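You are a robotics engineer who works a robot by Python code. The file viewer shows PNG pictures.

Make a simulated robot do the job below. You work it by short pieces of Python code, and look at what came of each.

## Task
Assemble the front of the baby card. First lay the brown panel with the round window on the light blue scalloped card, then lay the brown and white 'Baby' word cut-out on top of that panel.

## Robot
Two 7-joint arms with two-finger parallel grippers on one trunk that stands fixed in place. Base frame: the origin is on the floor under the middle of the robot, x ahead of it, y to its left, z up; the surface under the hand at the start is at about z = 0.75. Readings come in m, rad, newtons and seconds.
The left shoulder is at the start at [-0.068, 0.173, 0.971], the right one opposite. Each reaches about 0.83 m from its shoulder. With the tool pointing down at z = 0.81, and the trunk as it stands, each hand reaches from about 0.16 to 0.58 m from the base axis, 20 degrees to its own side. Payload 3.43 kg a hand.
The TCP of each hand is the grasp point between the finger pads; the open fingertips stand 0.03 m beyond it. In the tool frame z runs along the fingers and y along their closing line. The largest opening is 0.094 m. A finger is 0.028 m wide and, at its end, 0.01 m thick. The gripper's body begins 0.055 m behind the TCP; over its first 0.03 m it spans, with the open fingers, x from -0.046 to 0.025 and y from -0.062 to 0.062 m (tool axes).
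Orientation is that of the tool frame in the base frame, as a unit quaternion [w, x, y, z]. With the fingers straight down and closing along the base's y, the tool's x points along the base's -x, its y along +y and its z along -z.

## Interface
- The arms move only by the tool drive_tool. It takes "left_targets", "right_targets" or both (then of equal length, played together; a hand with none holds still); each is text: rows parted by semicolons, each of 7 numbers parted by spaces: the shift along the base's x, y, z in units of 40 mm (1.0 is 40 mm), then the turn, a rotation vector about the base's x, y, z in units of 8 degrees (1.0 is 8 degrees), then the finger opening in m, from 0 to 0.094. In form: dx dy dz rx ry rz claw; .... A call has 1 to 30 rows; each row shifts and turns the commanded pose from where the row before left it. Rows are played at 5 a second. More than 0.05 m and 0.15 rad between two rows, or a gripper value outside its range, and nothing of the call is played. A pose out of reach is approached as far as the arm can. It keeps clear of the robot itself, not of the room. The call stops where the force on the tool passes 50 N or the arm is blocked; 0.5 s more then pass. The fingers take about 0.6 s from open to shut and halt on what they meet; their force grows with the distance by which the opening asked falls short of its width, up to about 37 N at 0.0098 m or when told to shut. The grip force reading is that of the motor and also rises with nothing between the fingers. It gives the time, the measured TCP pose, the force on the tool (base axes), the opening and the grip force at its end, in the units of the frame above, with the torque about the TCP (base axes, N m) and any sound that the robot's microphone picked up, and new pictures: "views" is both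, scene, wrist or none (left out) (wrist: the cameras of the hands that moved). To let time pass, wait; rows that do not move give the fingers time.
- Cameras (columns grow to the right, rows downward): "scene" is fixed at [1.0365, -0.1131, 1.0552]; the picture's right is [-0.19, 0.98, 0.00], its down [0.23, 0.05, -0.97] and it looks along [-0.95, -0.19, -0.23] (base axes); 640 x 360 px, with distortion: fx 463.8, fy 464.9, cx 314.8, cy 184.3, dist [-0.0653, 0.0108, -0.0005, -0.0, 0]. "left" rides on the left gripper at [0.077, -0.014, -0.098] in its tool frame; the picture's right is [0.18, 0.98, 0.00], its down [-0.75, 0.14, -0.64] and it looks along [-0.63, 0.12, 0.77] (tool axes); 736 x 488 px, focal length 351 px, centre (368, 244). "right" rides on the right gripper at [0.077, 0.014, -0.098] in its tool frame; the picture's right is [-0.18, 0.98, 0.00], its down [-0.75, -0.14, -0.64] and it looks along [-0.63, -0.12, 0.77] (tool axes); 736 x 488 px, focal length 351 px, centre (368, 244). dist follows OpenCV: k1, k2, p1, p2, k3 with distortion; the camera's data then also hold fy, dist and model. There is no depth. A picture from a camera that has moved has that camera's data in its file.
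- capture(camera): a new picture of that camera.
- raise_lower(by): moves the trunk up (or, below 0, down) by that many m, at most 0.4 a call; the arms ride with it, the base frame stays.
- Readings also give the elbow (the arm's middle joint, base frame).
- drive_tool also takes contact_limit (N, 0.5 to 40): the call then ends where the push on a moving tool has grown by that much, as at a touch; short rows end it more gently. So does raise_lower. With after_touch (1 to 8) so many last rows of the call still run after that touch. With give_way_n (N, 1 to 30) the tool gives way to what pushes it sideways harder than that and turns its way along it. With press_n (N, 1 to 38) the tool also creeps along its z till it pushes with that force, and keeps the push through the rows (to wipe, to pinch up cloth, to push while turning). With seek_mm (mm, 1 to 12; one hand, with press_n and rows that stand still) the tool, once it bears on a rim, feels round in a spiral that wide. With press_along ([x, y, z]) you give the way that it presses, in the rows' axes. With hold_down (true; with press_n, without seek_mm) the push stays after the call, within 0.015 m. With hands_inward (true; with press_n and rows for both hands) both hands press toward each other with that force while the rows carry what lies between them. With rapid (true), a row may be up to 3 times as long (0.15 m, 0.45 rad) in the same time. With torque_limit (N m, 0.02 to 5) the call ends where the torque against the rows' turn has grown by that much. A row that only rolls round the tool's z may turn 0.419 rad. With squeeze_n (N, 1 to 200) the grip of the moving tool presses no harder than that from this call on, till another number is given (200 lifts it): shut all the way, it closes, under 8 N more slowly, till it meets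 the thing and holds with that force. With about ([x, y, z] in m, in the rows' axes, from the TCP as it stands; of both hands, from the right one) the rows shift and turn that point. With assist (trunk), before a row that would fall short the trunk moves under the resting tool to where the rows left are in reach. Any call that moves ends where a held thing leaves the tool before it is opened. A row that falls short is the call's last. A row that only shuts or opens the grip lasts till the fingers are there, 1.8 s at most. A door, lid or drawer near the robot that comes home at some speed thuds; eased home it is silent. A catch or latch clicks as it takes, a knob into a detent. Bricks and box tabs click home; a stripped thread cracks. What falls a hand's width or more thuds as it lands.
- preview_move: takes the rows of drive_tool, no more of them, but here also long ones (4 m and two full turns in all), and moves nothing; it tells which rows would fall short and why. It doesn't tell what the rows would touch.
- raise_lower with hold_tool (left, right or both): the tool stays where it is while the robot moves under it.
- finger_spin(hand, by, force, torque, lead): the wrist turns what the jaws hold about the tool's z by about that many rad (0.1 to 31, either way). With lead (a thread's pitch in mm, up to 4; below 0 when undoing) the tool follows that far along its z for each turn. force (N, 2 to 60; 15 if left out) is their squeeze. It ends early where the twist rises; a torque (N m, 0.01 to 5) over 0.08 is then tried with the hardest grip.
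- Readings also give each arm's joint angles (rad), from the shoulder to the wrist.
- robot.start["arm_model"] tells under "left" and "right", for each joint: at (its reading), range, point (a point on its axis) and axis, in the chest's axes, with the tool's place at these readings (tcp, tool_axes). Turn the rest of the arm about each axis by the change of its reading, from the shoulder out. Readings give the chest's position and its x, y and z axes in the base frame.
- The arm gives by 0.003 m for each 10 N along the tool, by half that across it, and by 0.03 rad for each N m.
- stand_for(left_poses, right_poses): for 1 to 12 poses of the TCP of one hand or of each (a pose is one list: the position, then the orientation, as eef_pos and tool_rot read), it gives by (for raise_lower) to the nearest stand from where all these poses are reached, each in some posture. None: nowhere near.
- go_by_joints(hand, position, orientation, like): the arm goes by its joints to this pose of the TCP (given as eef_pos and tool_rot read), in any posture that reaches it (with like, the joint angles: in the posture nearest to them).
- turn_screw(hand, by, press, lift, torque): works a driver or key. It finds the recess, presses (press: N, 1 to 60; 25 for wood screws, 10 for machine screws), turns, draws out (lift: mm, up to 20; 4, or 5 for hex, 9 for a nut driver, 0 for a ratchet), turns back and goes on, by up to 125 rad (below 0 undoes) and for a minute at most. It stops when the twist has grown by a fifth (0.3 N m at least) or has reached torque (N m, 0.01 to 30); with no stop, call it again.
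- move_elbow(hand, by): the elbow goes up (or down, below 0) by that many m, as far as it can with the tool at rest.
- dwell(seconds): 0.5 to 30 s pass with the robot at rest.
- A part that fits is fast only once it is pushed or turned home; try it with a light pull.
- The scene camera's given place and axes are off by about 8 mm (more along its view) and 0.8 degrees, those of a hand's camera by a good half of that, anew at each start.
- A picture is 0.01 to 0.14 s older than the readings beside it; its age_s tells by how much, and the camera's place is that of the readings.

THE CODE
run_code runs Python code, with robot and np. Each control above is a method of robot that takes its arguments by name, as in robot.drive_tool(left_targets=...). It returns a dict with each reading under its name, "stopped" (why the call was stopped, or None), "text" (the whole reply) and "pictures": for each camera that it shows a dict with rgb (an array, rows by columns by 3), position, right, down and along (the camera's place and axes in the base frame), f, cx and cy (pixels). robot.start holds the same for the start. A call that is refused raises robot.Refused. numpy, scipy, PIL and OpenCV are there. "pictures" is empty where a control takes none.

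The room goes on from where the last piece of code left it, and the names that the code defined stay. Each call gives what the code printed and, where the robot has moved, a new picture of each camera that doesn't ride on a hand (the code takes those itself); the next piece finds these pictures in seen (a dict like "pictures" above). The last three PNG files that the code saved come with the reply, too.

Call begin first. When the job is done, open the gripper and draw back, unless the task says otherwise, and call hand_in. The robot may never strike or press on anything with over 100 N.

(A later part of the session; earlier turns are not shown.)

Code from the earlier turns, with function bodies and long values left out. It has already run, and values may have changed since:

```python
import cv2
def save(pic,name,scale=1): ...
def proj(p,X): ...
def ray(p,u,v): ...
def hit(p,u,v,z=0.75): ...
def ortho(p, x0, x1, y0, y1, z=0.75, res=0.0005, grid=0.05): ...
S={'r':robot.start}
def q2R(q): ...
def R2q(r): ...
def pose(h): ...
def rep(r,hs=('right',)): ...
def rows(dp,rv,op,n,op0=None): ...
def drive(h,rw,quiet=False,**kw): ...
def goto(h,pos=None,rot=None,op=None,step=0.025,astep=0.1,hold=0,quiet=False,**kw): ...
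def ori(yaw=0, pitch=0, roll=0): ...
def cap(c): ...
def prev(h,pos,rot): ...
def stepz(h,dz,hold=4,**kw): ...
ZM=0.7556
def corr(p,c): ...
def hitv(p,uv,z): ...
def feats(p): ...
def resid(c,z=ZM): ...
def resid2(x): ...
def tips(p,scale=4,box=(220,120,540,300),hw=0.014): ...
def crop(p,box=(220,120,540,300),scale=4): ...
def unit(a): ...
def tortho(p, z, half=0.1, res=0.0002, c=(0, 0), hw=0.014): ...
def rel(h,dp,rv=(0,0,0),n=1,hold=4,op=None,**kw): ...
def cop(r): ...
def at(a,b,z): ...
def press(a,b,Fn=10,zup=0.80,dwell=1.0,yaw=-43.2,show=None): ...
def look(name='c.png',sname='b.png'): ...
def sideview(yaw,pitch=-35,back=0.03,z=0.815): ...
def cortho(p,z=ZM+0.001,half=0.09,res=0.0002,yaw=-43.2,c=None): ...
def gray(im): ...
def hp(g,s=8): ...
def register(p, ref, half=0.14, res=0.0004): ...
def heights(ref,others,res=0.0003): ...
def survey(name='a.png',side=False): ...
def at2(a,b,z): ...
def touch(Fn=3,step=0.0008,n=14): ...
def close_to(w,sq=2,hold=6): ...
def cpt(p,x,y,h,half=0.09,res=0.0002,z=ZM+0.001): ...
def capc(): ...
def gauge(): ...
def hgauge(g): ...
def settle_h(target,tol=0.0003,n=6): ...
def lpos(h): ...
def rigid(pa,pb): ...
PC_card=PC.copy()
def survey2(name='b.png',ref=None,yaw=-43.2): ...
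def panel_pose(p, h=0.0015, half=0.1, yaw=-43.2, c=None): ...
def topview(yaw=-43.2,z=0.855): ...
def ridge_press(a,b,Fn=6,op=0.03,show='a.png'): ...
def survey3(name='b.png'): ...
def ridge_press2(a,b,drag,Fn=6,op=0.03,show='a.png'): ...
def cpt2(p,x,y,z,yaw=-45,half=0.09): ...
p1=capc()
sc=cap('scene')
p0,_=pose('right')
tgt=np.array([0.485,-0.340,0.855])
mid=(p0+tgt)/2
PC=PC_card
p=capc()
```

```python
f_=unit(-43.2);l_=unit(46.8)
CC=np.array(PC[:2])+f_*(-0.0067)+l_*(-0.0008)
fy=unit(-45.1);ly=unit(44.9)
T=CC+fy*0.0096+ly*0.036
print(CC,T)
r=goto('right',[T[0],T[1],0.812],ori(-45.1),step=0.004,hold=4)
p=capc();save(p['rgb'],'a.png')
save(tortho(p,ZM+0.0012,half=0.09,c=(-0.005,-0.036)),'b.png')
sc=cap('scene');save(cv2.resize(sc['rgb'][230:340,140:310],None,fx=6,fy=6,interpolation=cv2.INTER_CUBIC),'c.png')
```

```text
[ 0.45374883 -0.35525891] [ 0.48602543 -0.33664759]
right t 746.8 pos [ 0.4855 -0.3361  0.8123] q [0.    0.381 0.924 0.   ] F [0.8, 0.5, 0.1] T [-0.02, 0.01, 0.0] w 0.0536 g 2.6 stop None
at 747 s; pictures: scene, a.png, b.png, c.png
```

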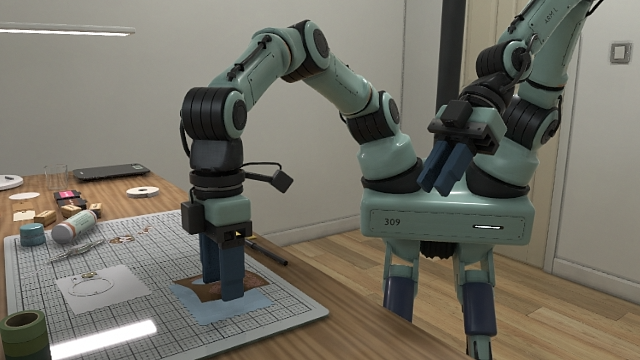

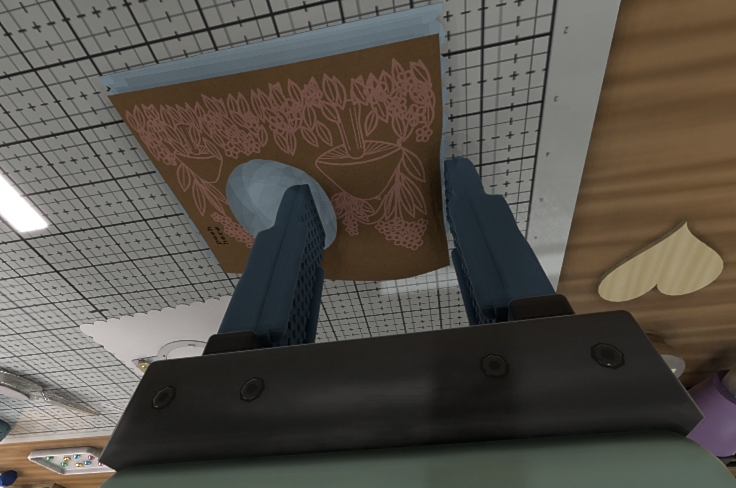

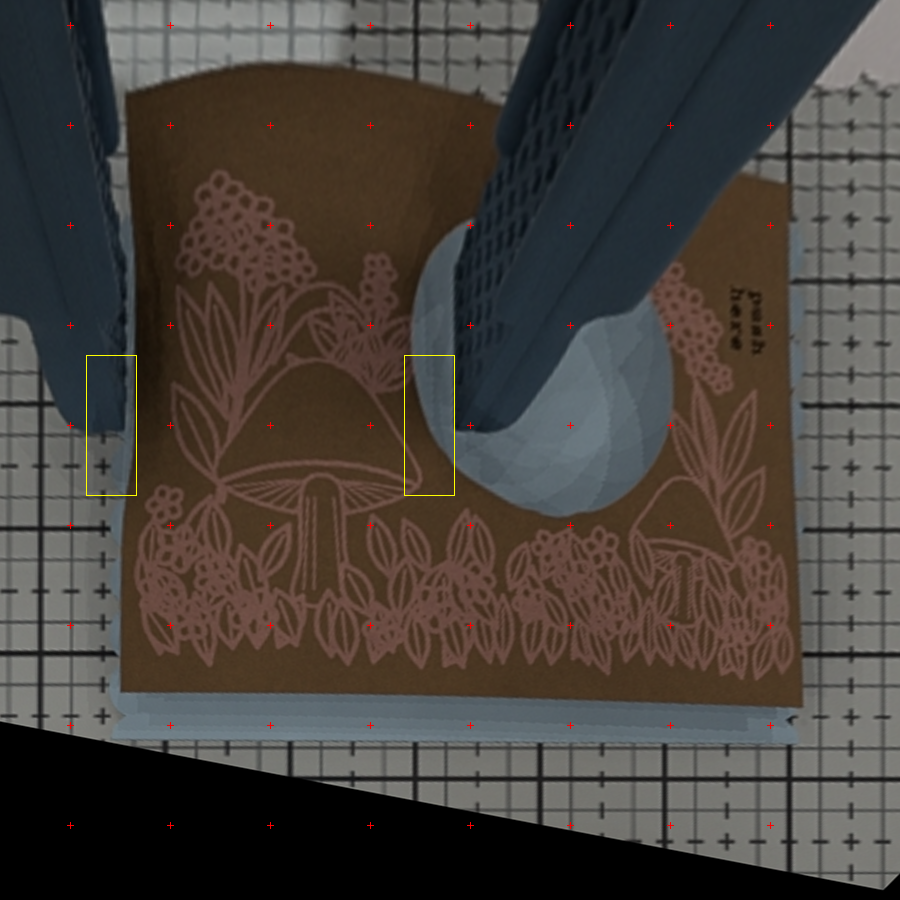

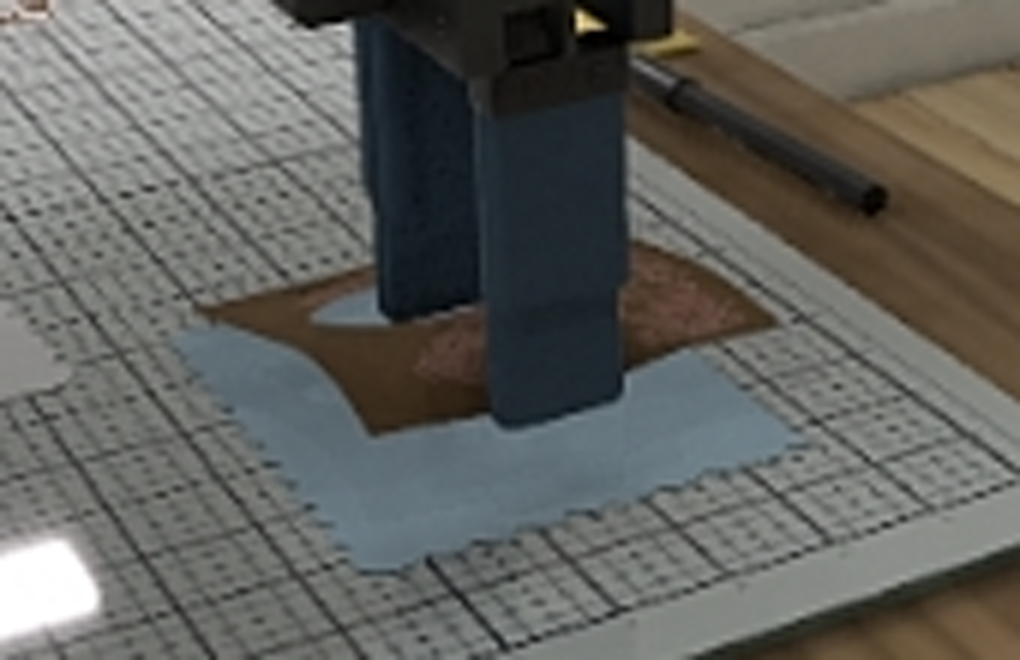

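```python
r=rel('right',np.r_[-ly*0.001,-0.019],n=10,hold=4)
p=capc();save(p['rgb'],'a.png')
save(tortho(p,ZM+0.0012,half=0.09,c=(-0.005,-0.036)),'b.png')
sc=cap('scene');save(cv2.resize(sc['rgb'][230:340,140:310],None,fx=6,fy=6,interpolation=cv2.INTER_CUBIC),'c.png')
```

```text
right t 749.7 pos [ 0.4868 -0.3377  0.7929] q [0.    0.381 0.924 0.   ] F [0.3, -0.2, -0.9] T [0.01, -0.01, -0.01] w 0.0536 g 2.4 stop None
at 750 s; pictures: scene, a.png, b.png, c.png
```

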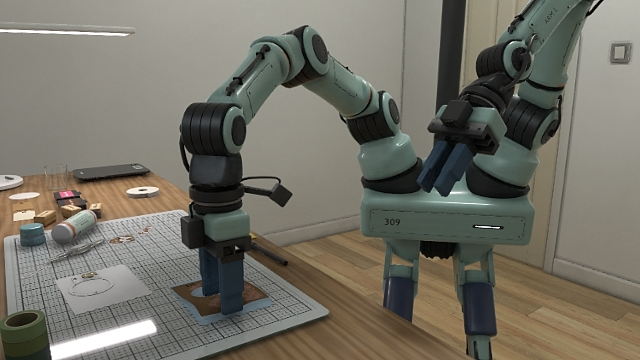

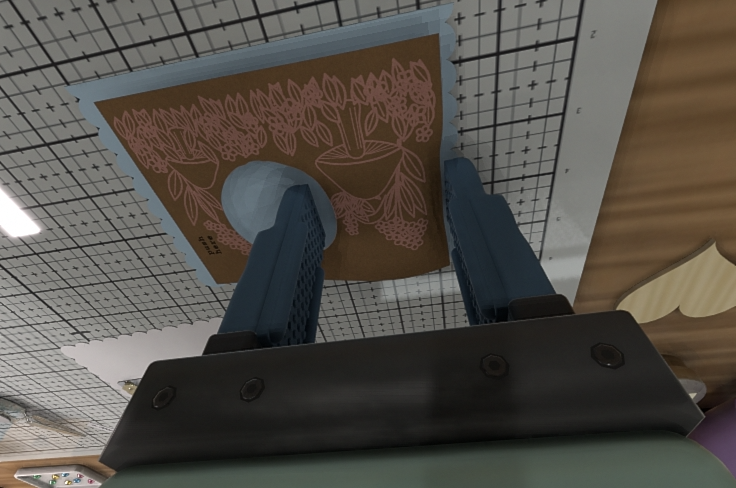

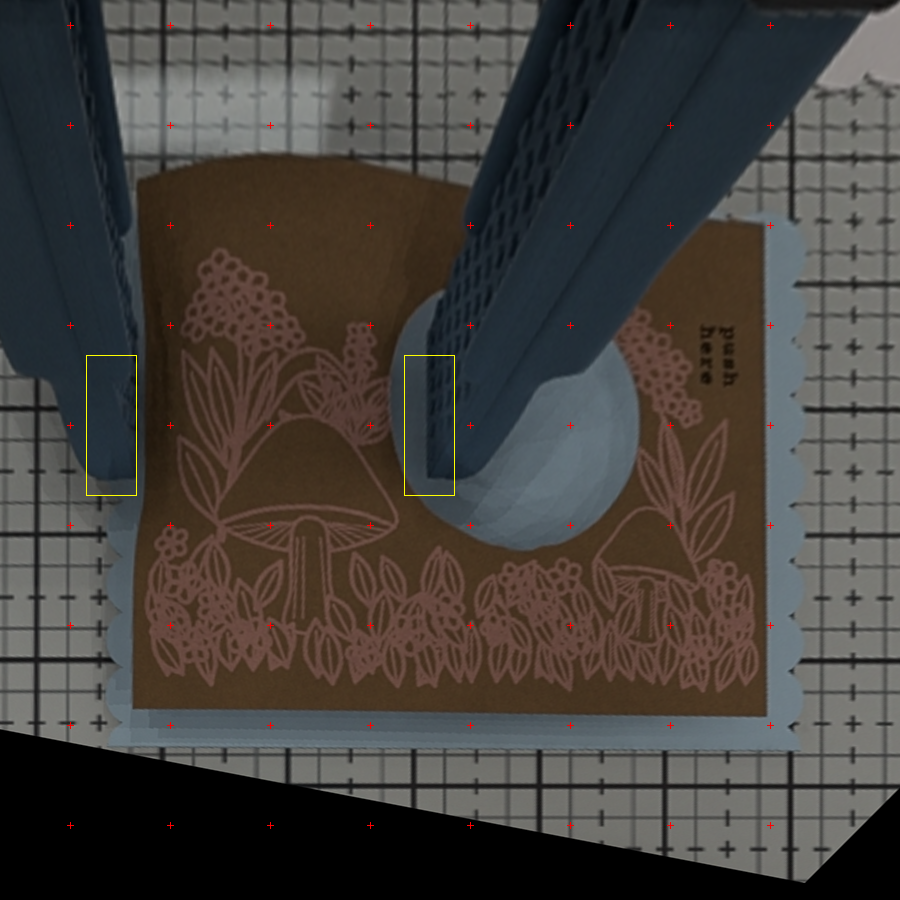

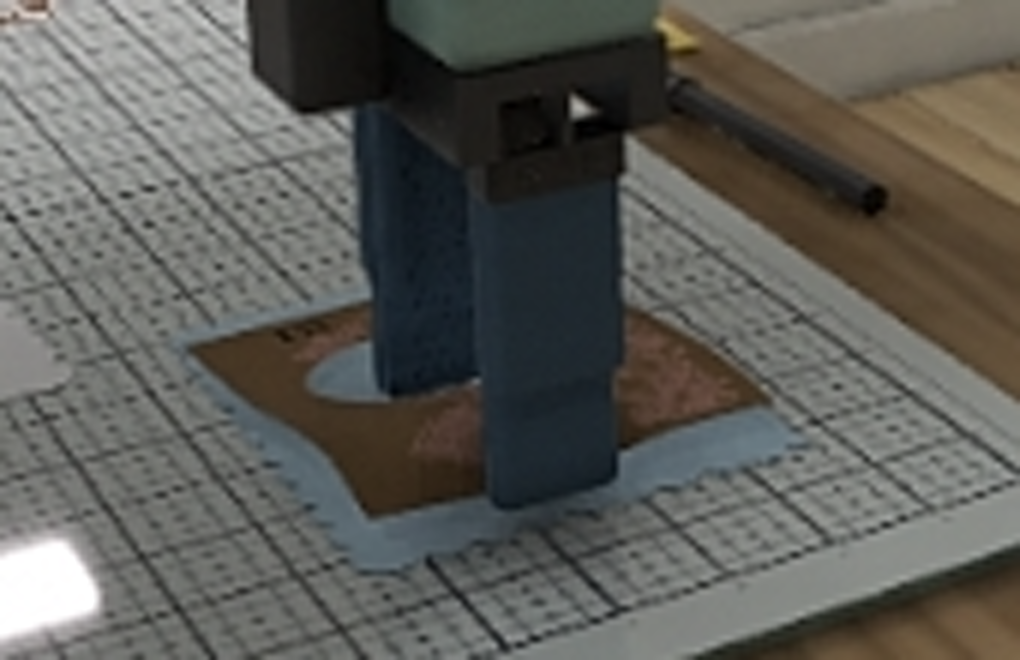

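```python
r=rel('right',np.r_[-fy*0.0022-ly*0.0005,-0.003],n=3,hold=4)
p=capc()
save(tortho(p,ZM+0.0012,half=0.09,c=(-0.005,-0.036)),'b.png')
sc=cap('scene');save(cv2.resize(sc['rgb'][230:340,140:310],None,fx=6,fy=6,interpolation=cv2.INTER_CUBIC),'c.png')
```

```text
right t 751.2 pos [ 0.4832 -0.3347  0.7891] q [0.    0.381 0.924 0.   ] F [0.1, 0.2, 1.1] T [0.04, 0.01, 0.04] w 0.0536 g 2.9 stop None
at 751 s; pictures: scene, b.png, c.png
```

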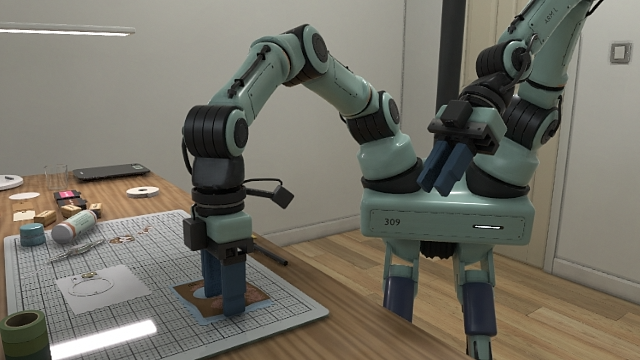

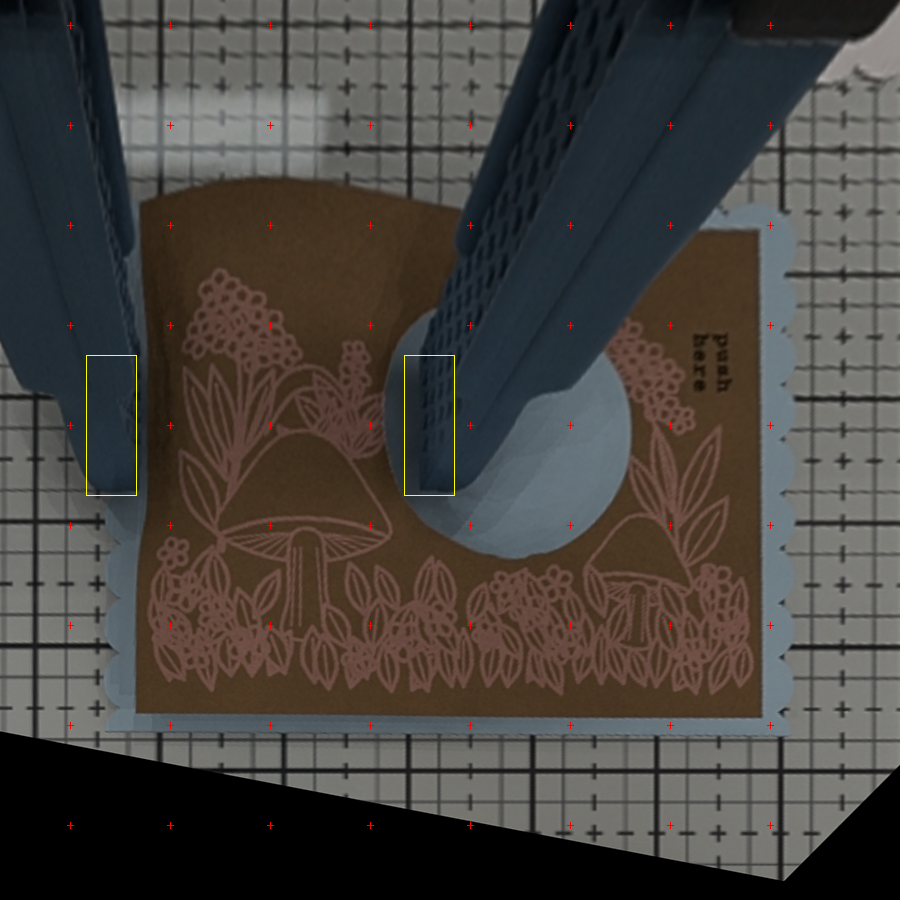

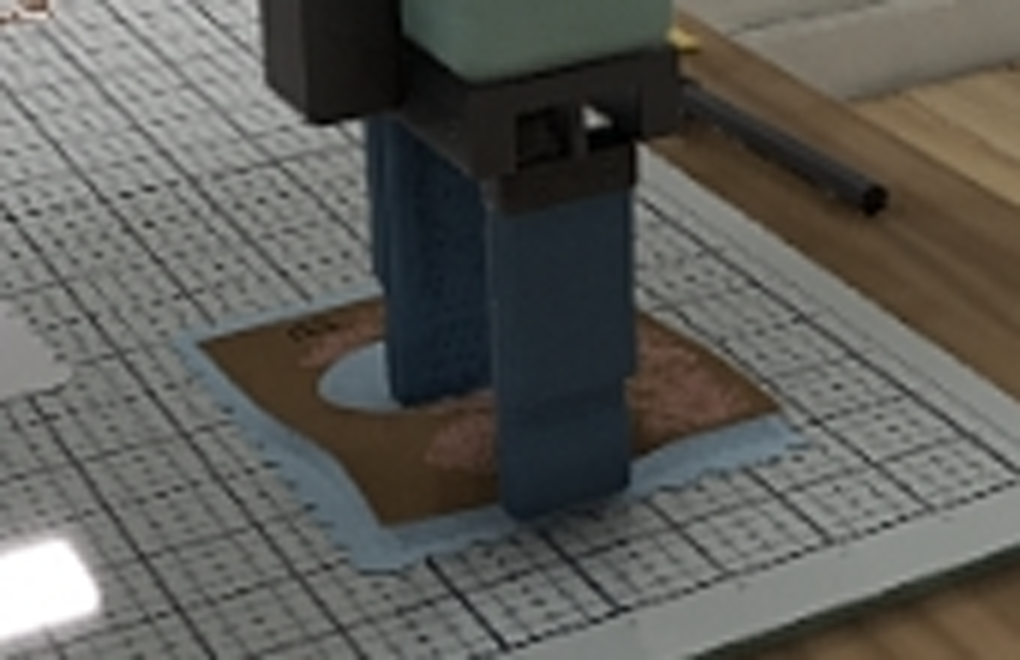

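```python
r=rel('right',np.r_[fy*0.0007,-0.0015],n=2,hold=4)
p=capc()
save(tortho(p,ZM+0.0012,half=0.09,c=(-0.005,-0.036)),'a.png')
r=close_to(0.0580,sq=5,hold=6)
p=capc()
save(tortho(p,ZM+0.0012,half=0.09,c=(-0.005,-0.036)),'b.png')
sc=cap('scene');save(cv2.resize(sc['rgb'][230:340,140:310],None,fx=6,fy=6,interpolation=cv2.INTER_CUBIC),'c.png')
```

```text
right t 752.5 pos [ 0.4831 -0.3364  0.7887] q [0.    0.381 0.924 0.   ] F [-0.4, -0.2, 0.3] T [-0.01, 0.01, -0.01] w 0.0537 g 2.0 stop None
right t 754.1 pos [ 0.4832 -0.3366  0.7889] q [-0.002  0.381  0.924  0.002] F [0.9, 0.2, -1.1] T [0.02, 0.0, 0.01] w 0.058 g 0.1 stop None
at 754 s; pictures: scene, a.png, b.png, c.png
```

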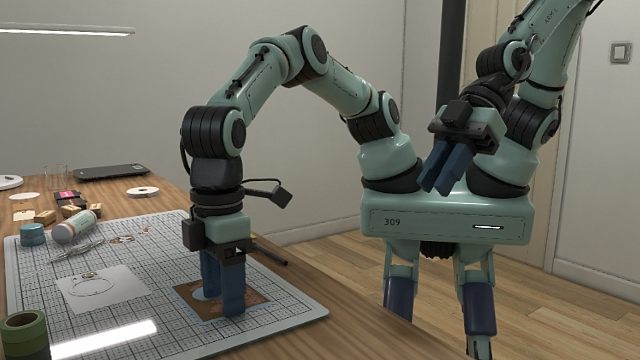

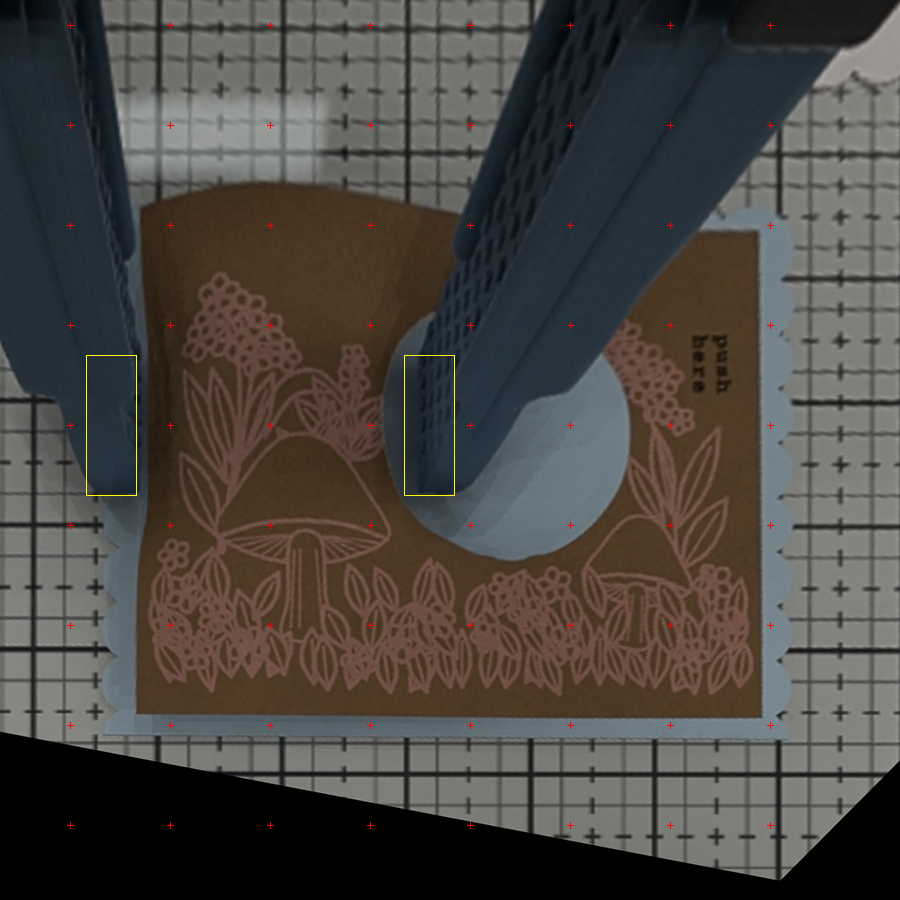

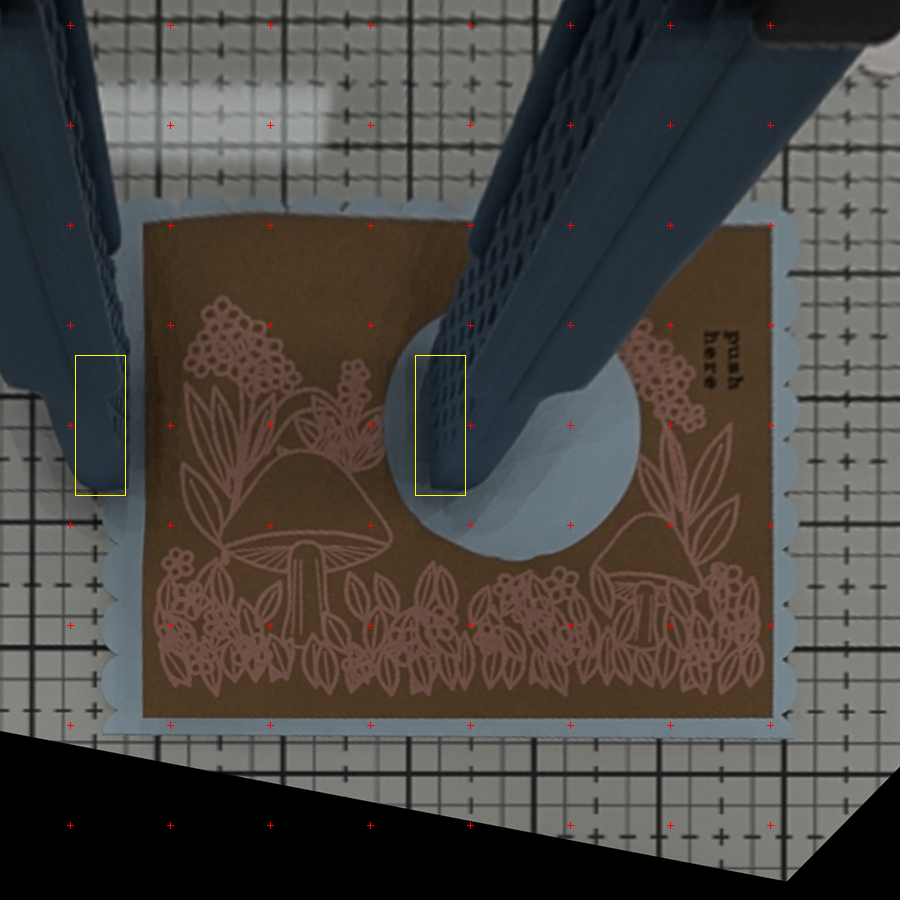

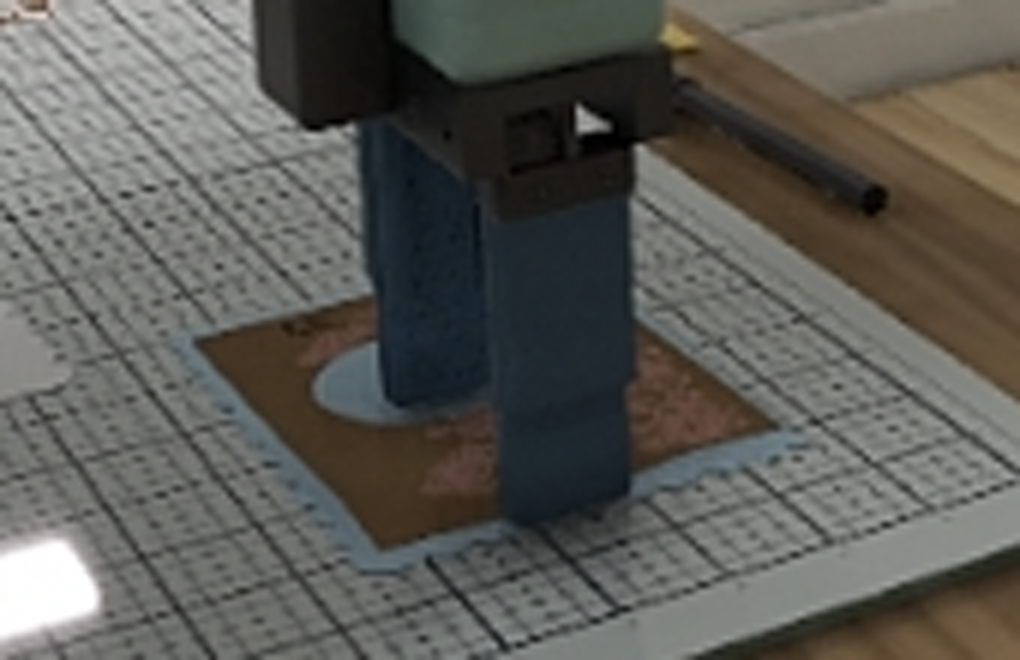

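```python
r=rel('right',[0,0,0.012],n=4,hold=1)
r=rel('right',[0,0,0.04],n=4,hold=1,op=0.094)
PC=np.array(CC)
r=goto('right',np.r_[CC+fy*0.012+ly*0.0,0.86],ori(-45.1,12),step=0.012,hold=4)
p=capc();tv1=p
save(cortho(p,ZM+0.0016,half=0.1,yaw=-45.1),'a.png')
sc=cap('scene');save(cv2.resize(sc['rgb'][230:340,140:310],None,fx=6,fy=6,interpolation=cv2.INTER_CUBIC),'c.png')
```

```text
right t 755.3 pos [ 0.4842 -0.336   0.7996] q [-0.002  0.381  0.924  0.002] F [-0.2, -0.3, -0.5] T [0.02, 0.01, -0.04] w 0.058 g 0.2 stop None
right t 756.5 pos [ 0.4844 -0.3372  0.8396] q [-0.002  0.381  0.924  0.002] F [0.6, 0.8, 0.1] T [0.0, -0.01, -0.02] w 0.0939 g 0.1 stop None
right t 758.1 pos [ 0.4608 -0.3639  0.8612] q [-0.097  0.386  0.917  0.039] F [-0.2, -0.2, 0.4] T [0.03, -0.01, 0.03] w 0.0939 g 0.0 stop None
at 758 s; pictures: scene, a.png, c.png
```

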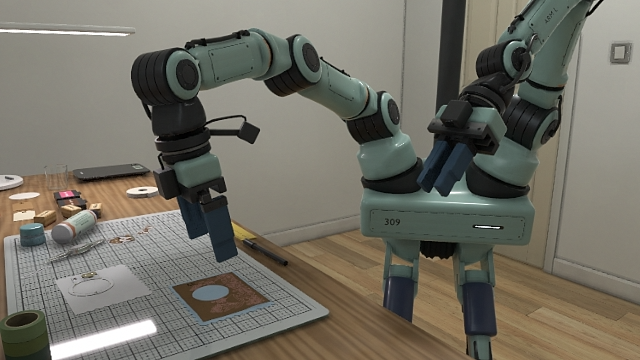

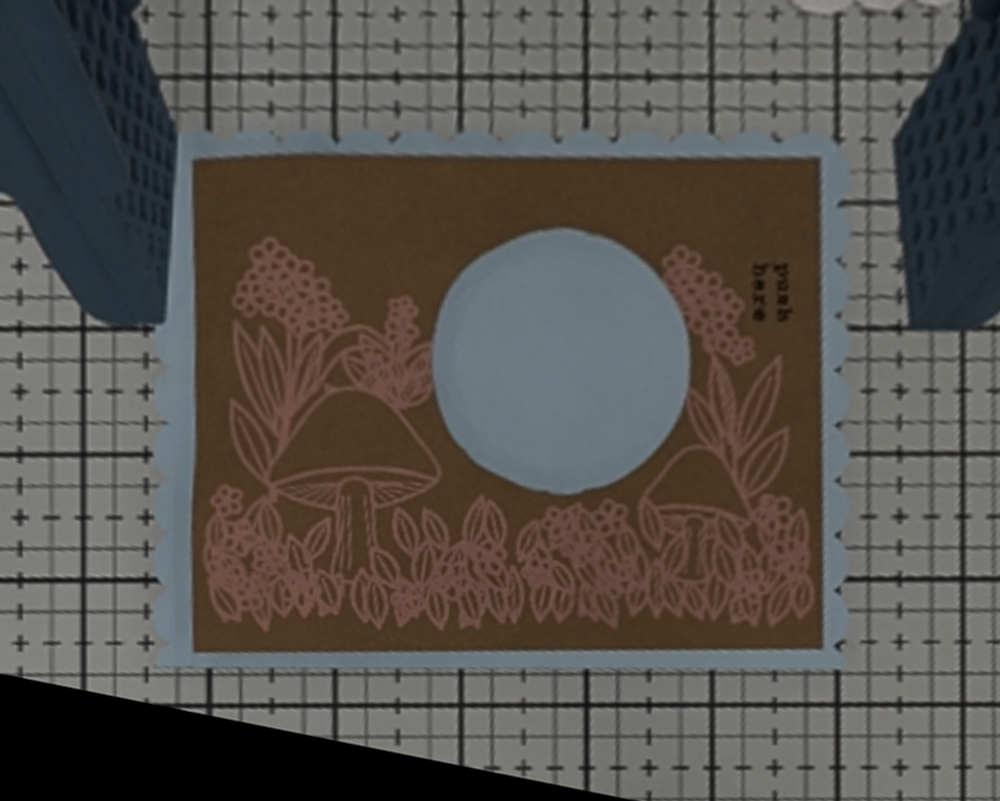

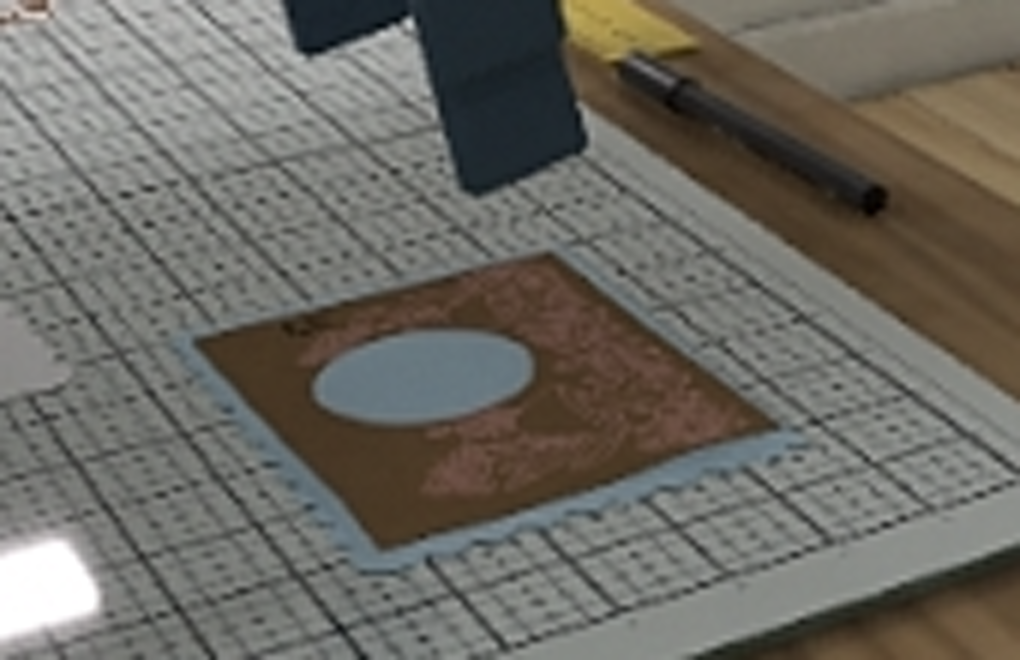

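```python
PC_card=np.array(CC)
PB=np.array([0.210,-0.616])
r=goto('right',np.r_[PB+unit(-60)*0.012,0.85],ori(-60,12),step=0.02,hold=4)
p=capc();pb1=p
save(p['rgb'],'a.png')
save(cortho(p,ZM+0.0004,half=0.08,res=0.00016,yaw=-60,c=PB),'b.png')
```

```text
right t 762.6 pos [ 0.2157 -0.6226  0.8484] q [-0.091  0.496  0.862  0.053] F [-0.1, -1.8, -0.1] T [-0.03, -0.03, -0.02] w 0.0939 g 0.0 stop None
at 763 s; pictures: scene, a.png, b.png
```

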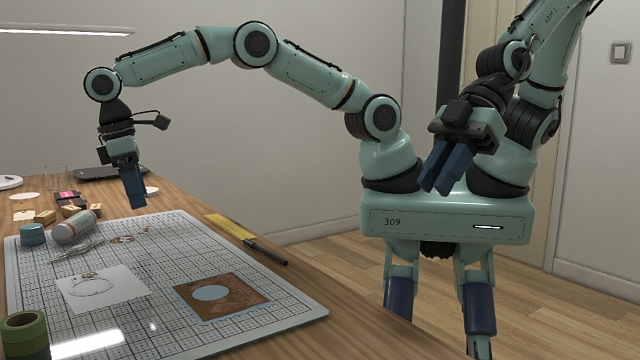

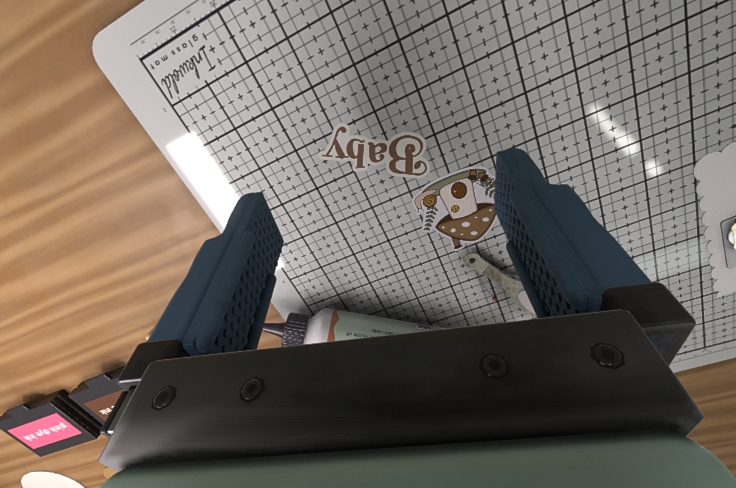

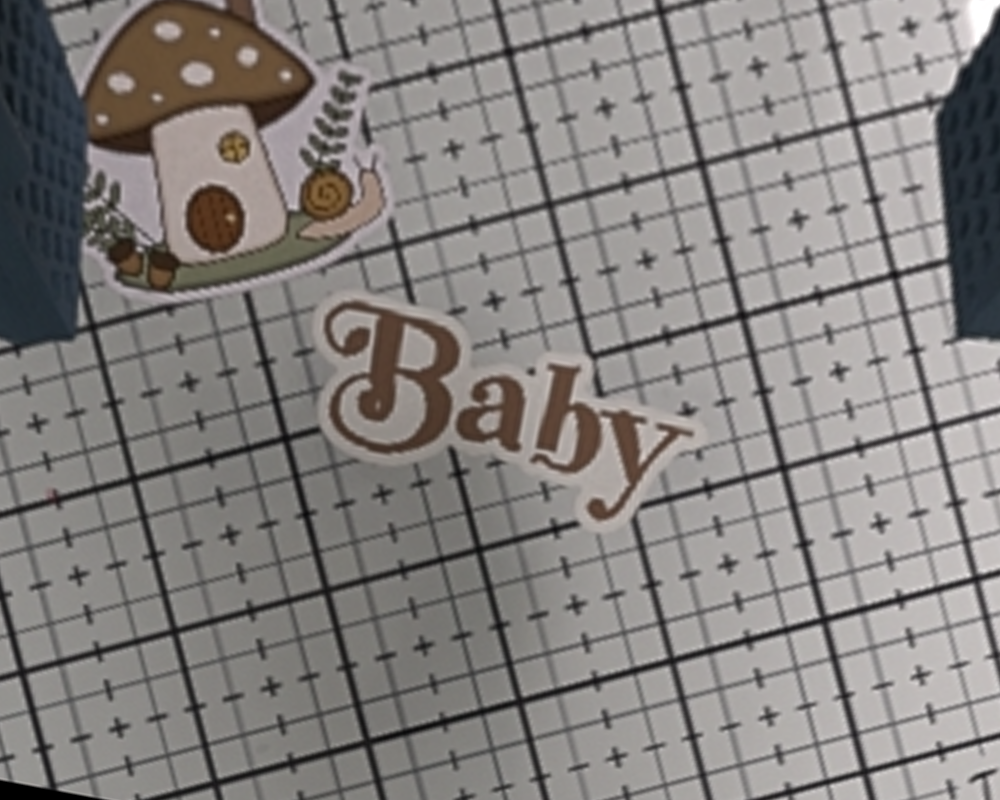

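```python
r=goto('right',np.r_[PB+unit(-73)*0.004,0.812],ori(-73,8),step=0.012,hold=4)
p=capc();pb2=p
save(p['rgb'],'a.png')
im=cortho(p,ZM+0.0004,half=0.06,res=0.0001,yaw=-73,c=PB)
for a_ in range(-40,41,10):
    for b_ in range(-50,51,10):
        cv2.drawMarker(im,(600-b_*10,480-a_*10),(255,0,0),cv2.MARKER_CROSS,9,1)
save(im,'b.png')
```

```text
right t 764.3 pos [ 0.2133 -0.6223  0.8144] q [-0.053  0.593  0.803  0.041] F [0.3, 0.1, -0.6] T [0.02, 0.02, -0.01] w 0.0939 g 0.2 stop None
at 764 s; pictures: scene, a.png, b.png
```

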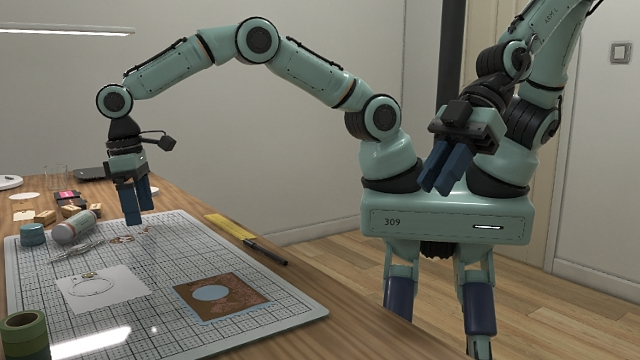

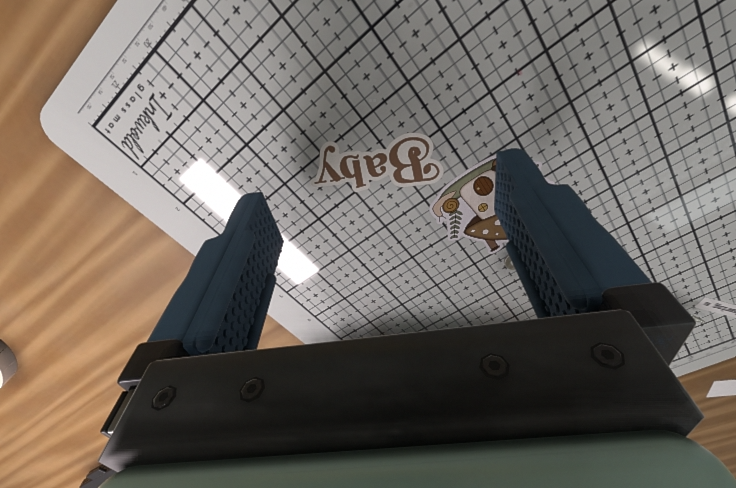

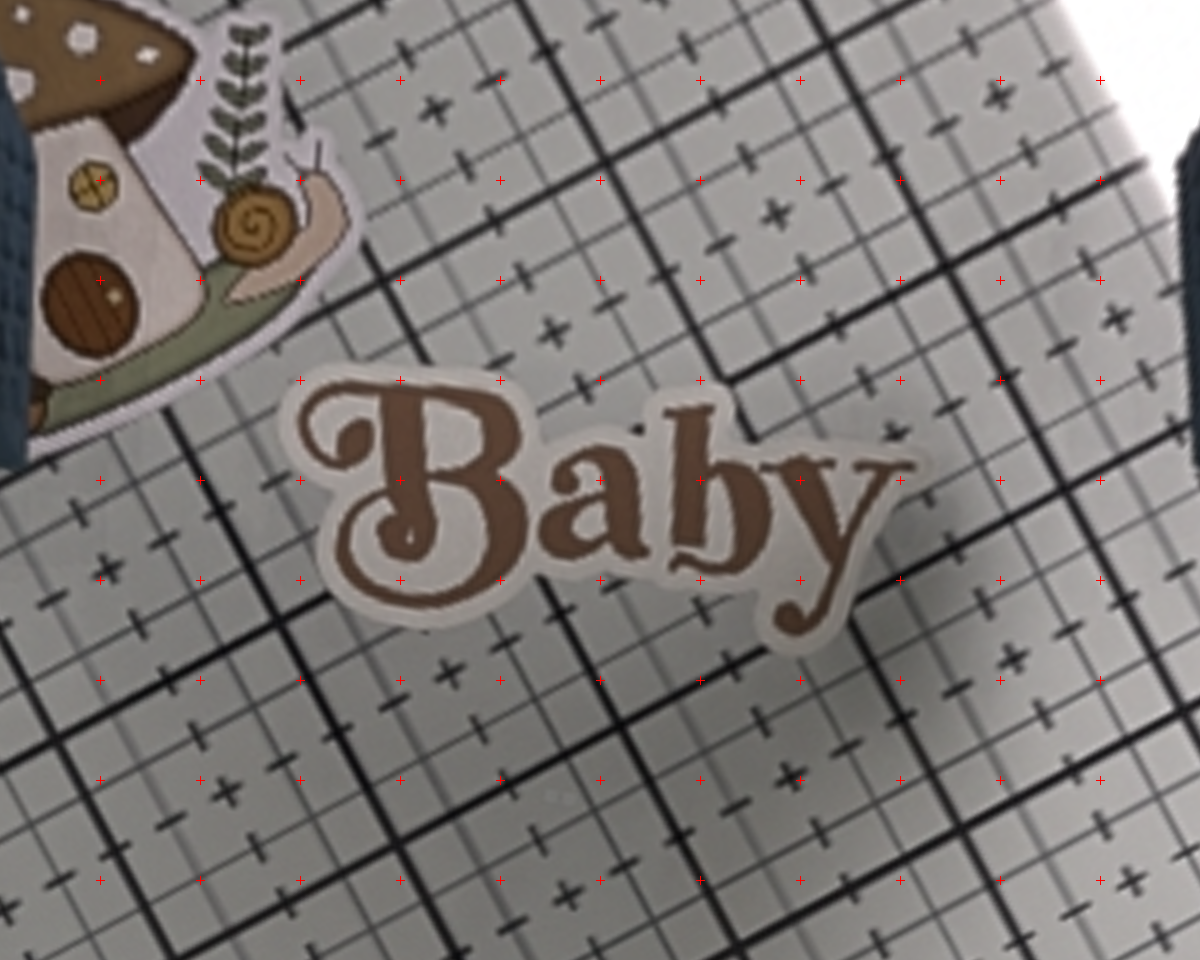

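```python
fb=unit(-74.5);lb=unit(15.5)
TB=PB+fb*(-0.011)+lb*(-0.0010)
r=goto('right',np.r_[TB,0.805],ori(-74.5),op=0.072,step=0.006,hold=3)
r=goto('right',np.r_[TB,0.7915],ori(-74.5),op=0.072,step=0.004,hold=4)
p=capc()
save(tortho(p,ZM+0.0004,half=0.06,res=0.00012,c=(0,0)),'a.png')
save(p['rgb'],'b.png')
```

```text
right t 765.9 pos [ 0.2072 -0.6049  0.8033] q [-0.001  0.605  0.796  0.   ] F [-0.6, 0.9, -0.1] T [0.03, 0.01, 0.0] w 0.0717 g 0.1 stop None
right t 767.4 pos [ 0.2033 -0.6065  0.7944] q [-0.001  0.605  0.796  0.   ] F [-0.7, 0.4, -0.6] T [-0.01, 0.0, -0.02] w 0.0717 g 0.0 stop None
at 767 s; pictures: scene, a.png, b.png
```

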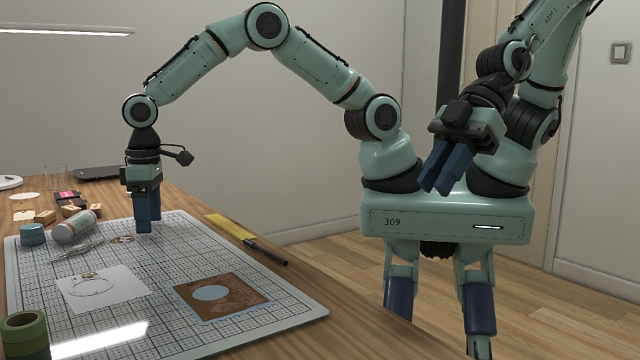

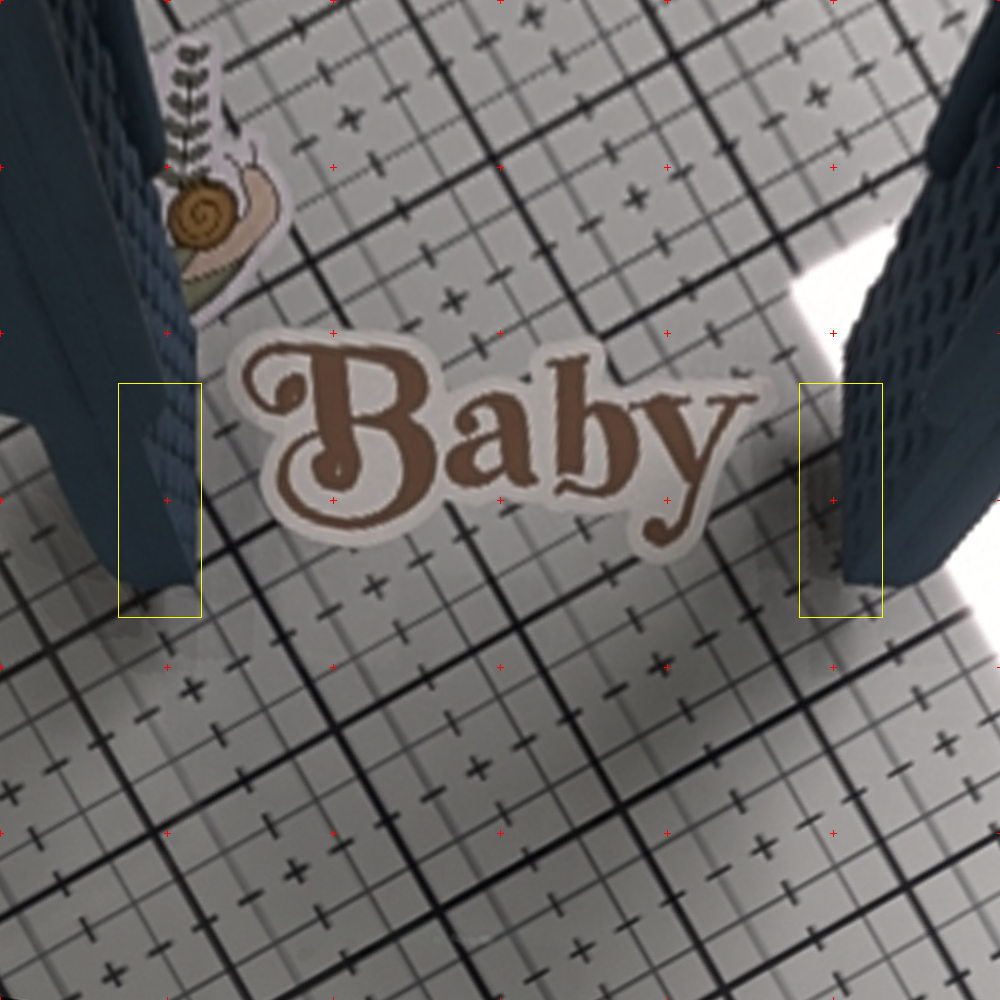

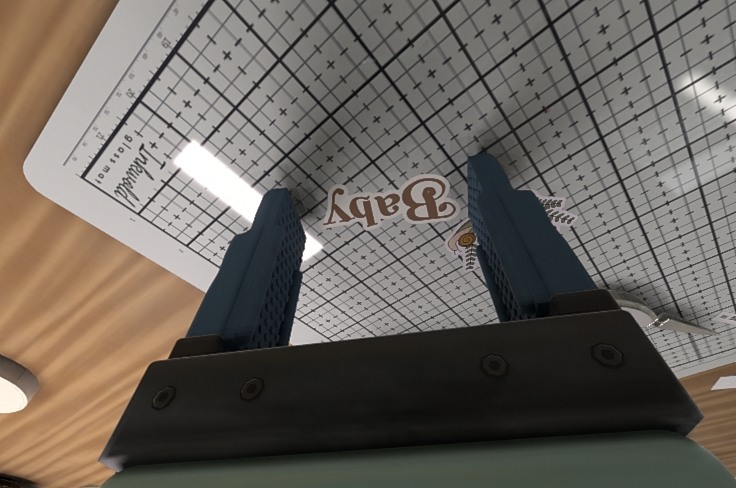

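```python
r=rel('right',[0,0,-0.004],n=3,hold=3)
r=touch(Fn=4,step=0.0008,n=12); cop(r)
r=robot.dwell(seconds=1.5);S['r']=r;rep(r);cop(r)
p=capc(); ref_b=p
save(tortho(p,ZM+0.0004,half=0.06,res=0.00012,c=(0,0)),'a.png')
save(tips(p),'b.png')
```

```text
right t 768.7 pos [ 0.2049 -0.6069  0.789 ] q [-0.001  0.605  0.796  0.   ] F [0.5, 0.3, 0.5] T [0.02, 0.0, -0.01] w 0.0717 g 0.0 stop None
right t 775.9 pos [ 0.2054 -0.6058  0.7862] q [0.    0.605 0.796 0.   ] F [-1.1, 3.0, 7.0] T [-0.01, -0.09, -0.01] w 0.0717 g 0.1 stop None
  Fz 7.0  cop fwd 0.0185 left 0.0131
right t 777.4 pos [ 0.2054 -0.6058  0.7862] q [0.    0.605 0.796 0.   ] F [-1.2, 2.4, 6.8] T [0.01, -0.03, -0.03] w 0.0717 g 0.1 stop None
  Fz 6.8  cop fwd 0.0114 left 0.0069
at 777 s; pictures: scene, a.png, b.png
```

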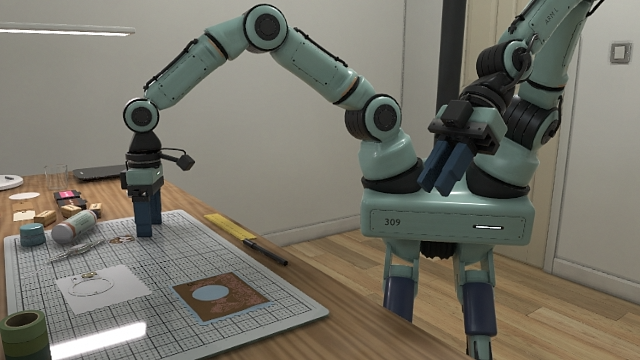

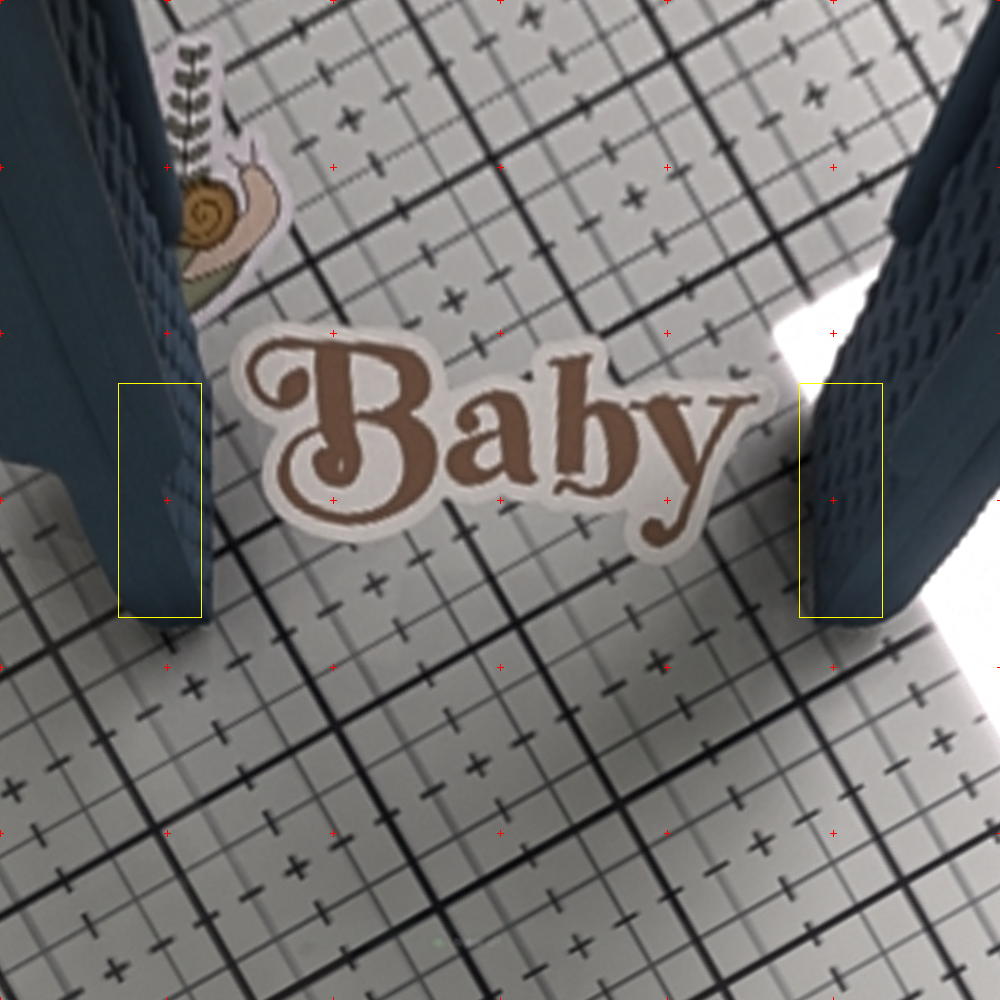

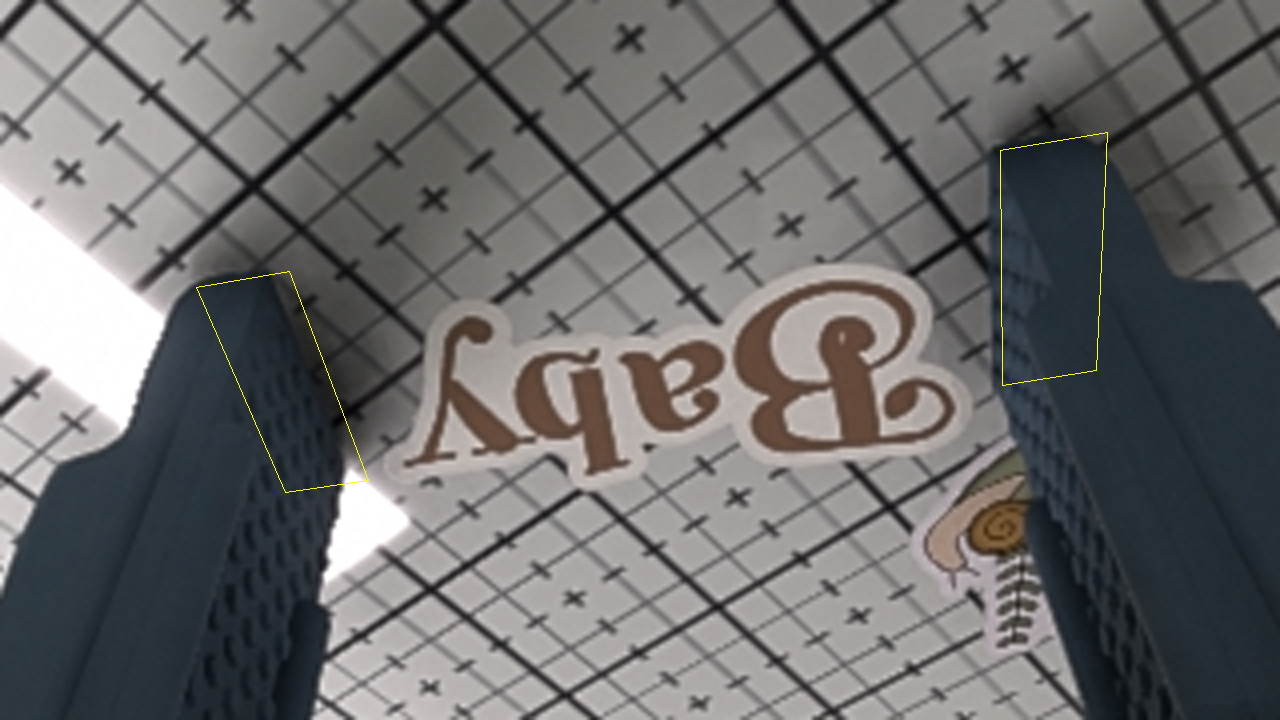

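```python
r=close_to(0.0678,sq=5,hold=6);cop(r)
p=capc()
save(tortho(p,ZM+0.0004,half=0.06,res=0.00012,c=(0,0)),'a.png')
save(tips(p),'b.png')
```

```text
right t 779.1 pos [ 0.2054 -0.6059  0.7862] q [0.    0.606 0.796 0.   ] F [-0.2, 1.2, 7.3] T [0.05, 0.03, -0.01] w 0.0677 g 0.1 stop None
  Fz 7.3  cop fwd -0.0027 left -0.0027
at 779 s; pictures: scene, a.png, b.png
```

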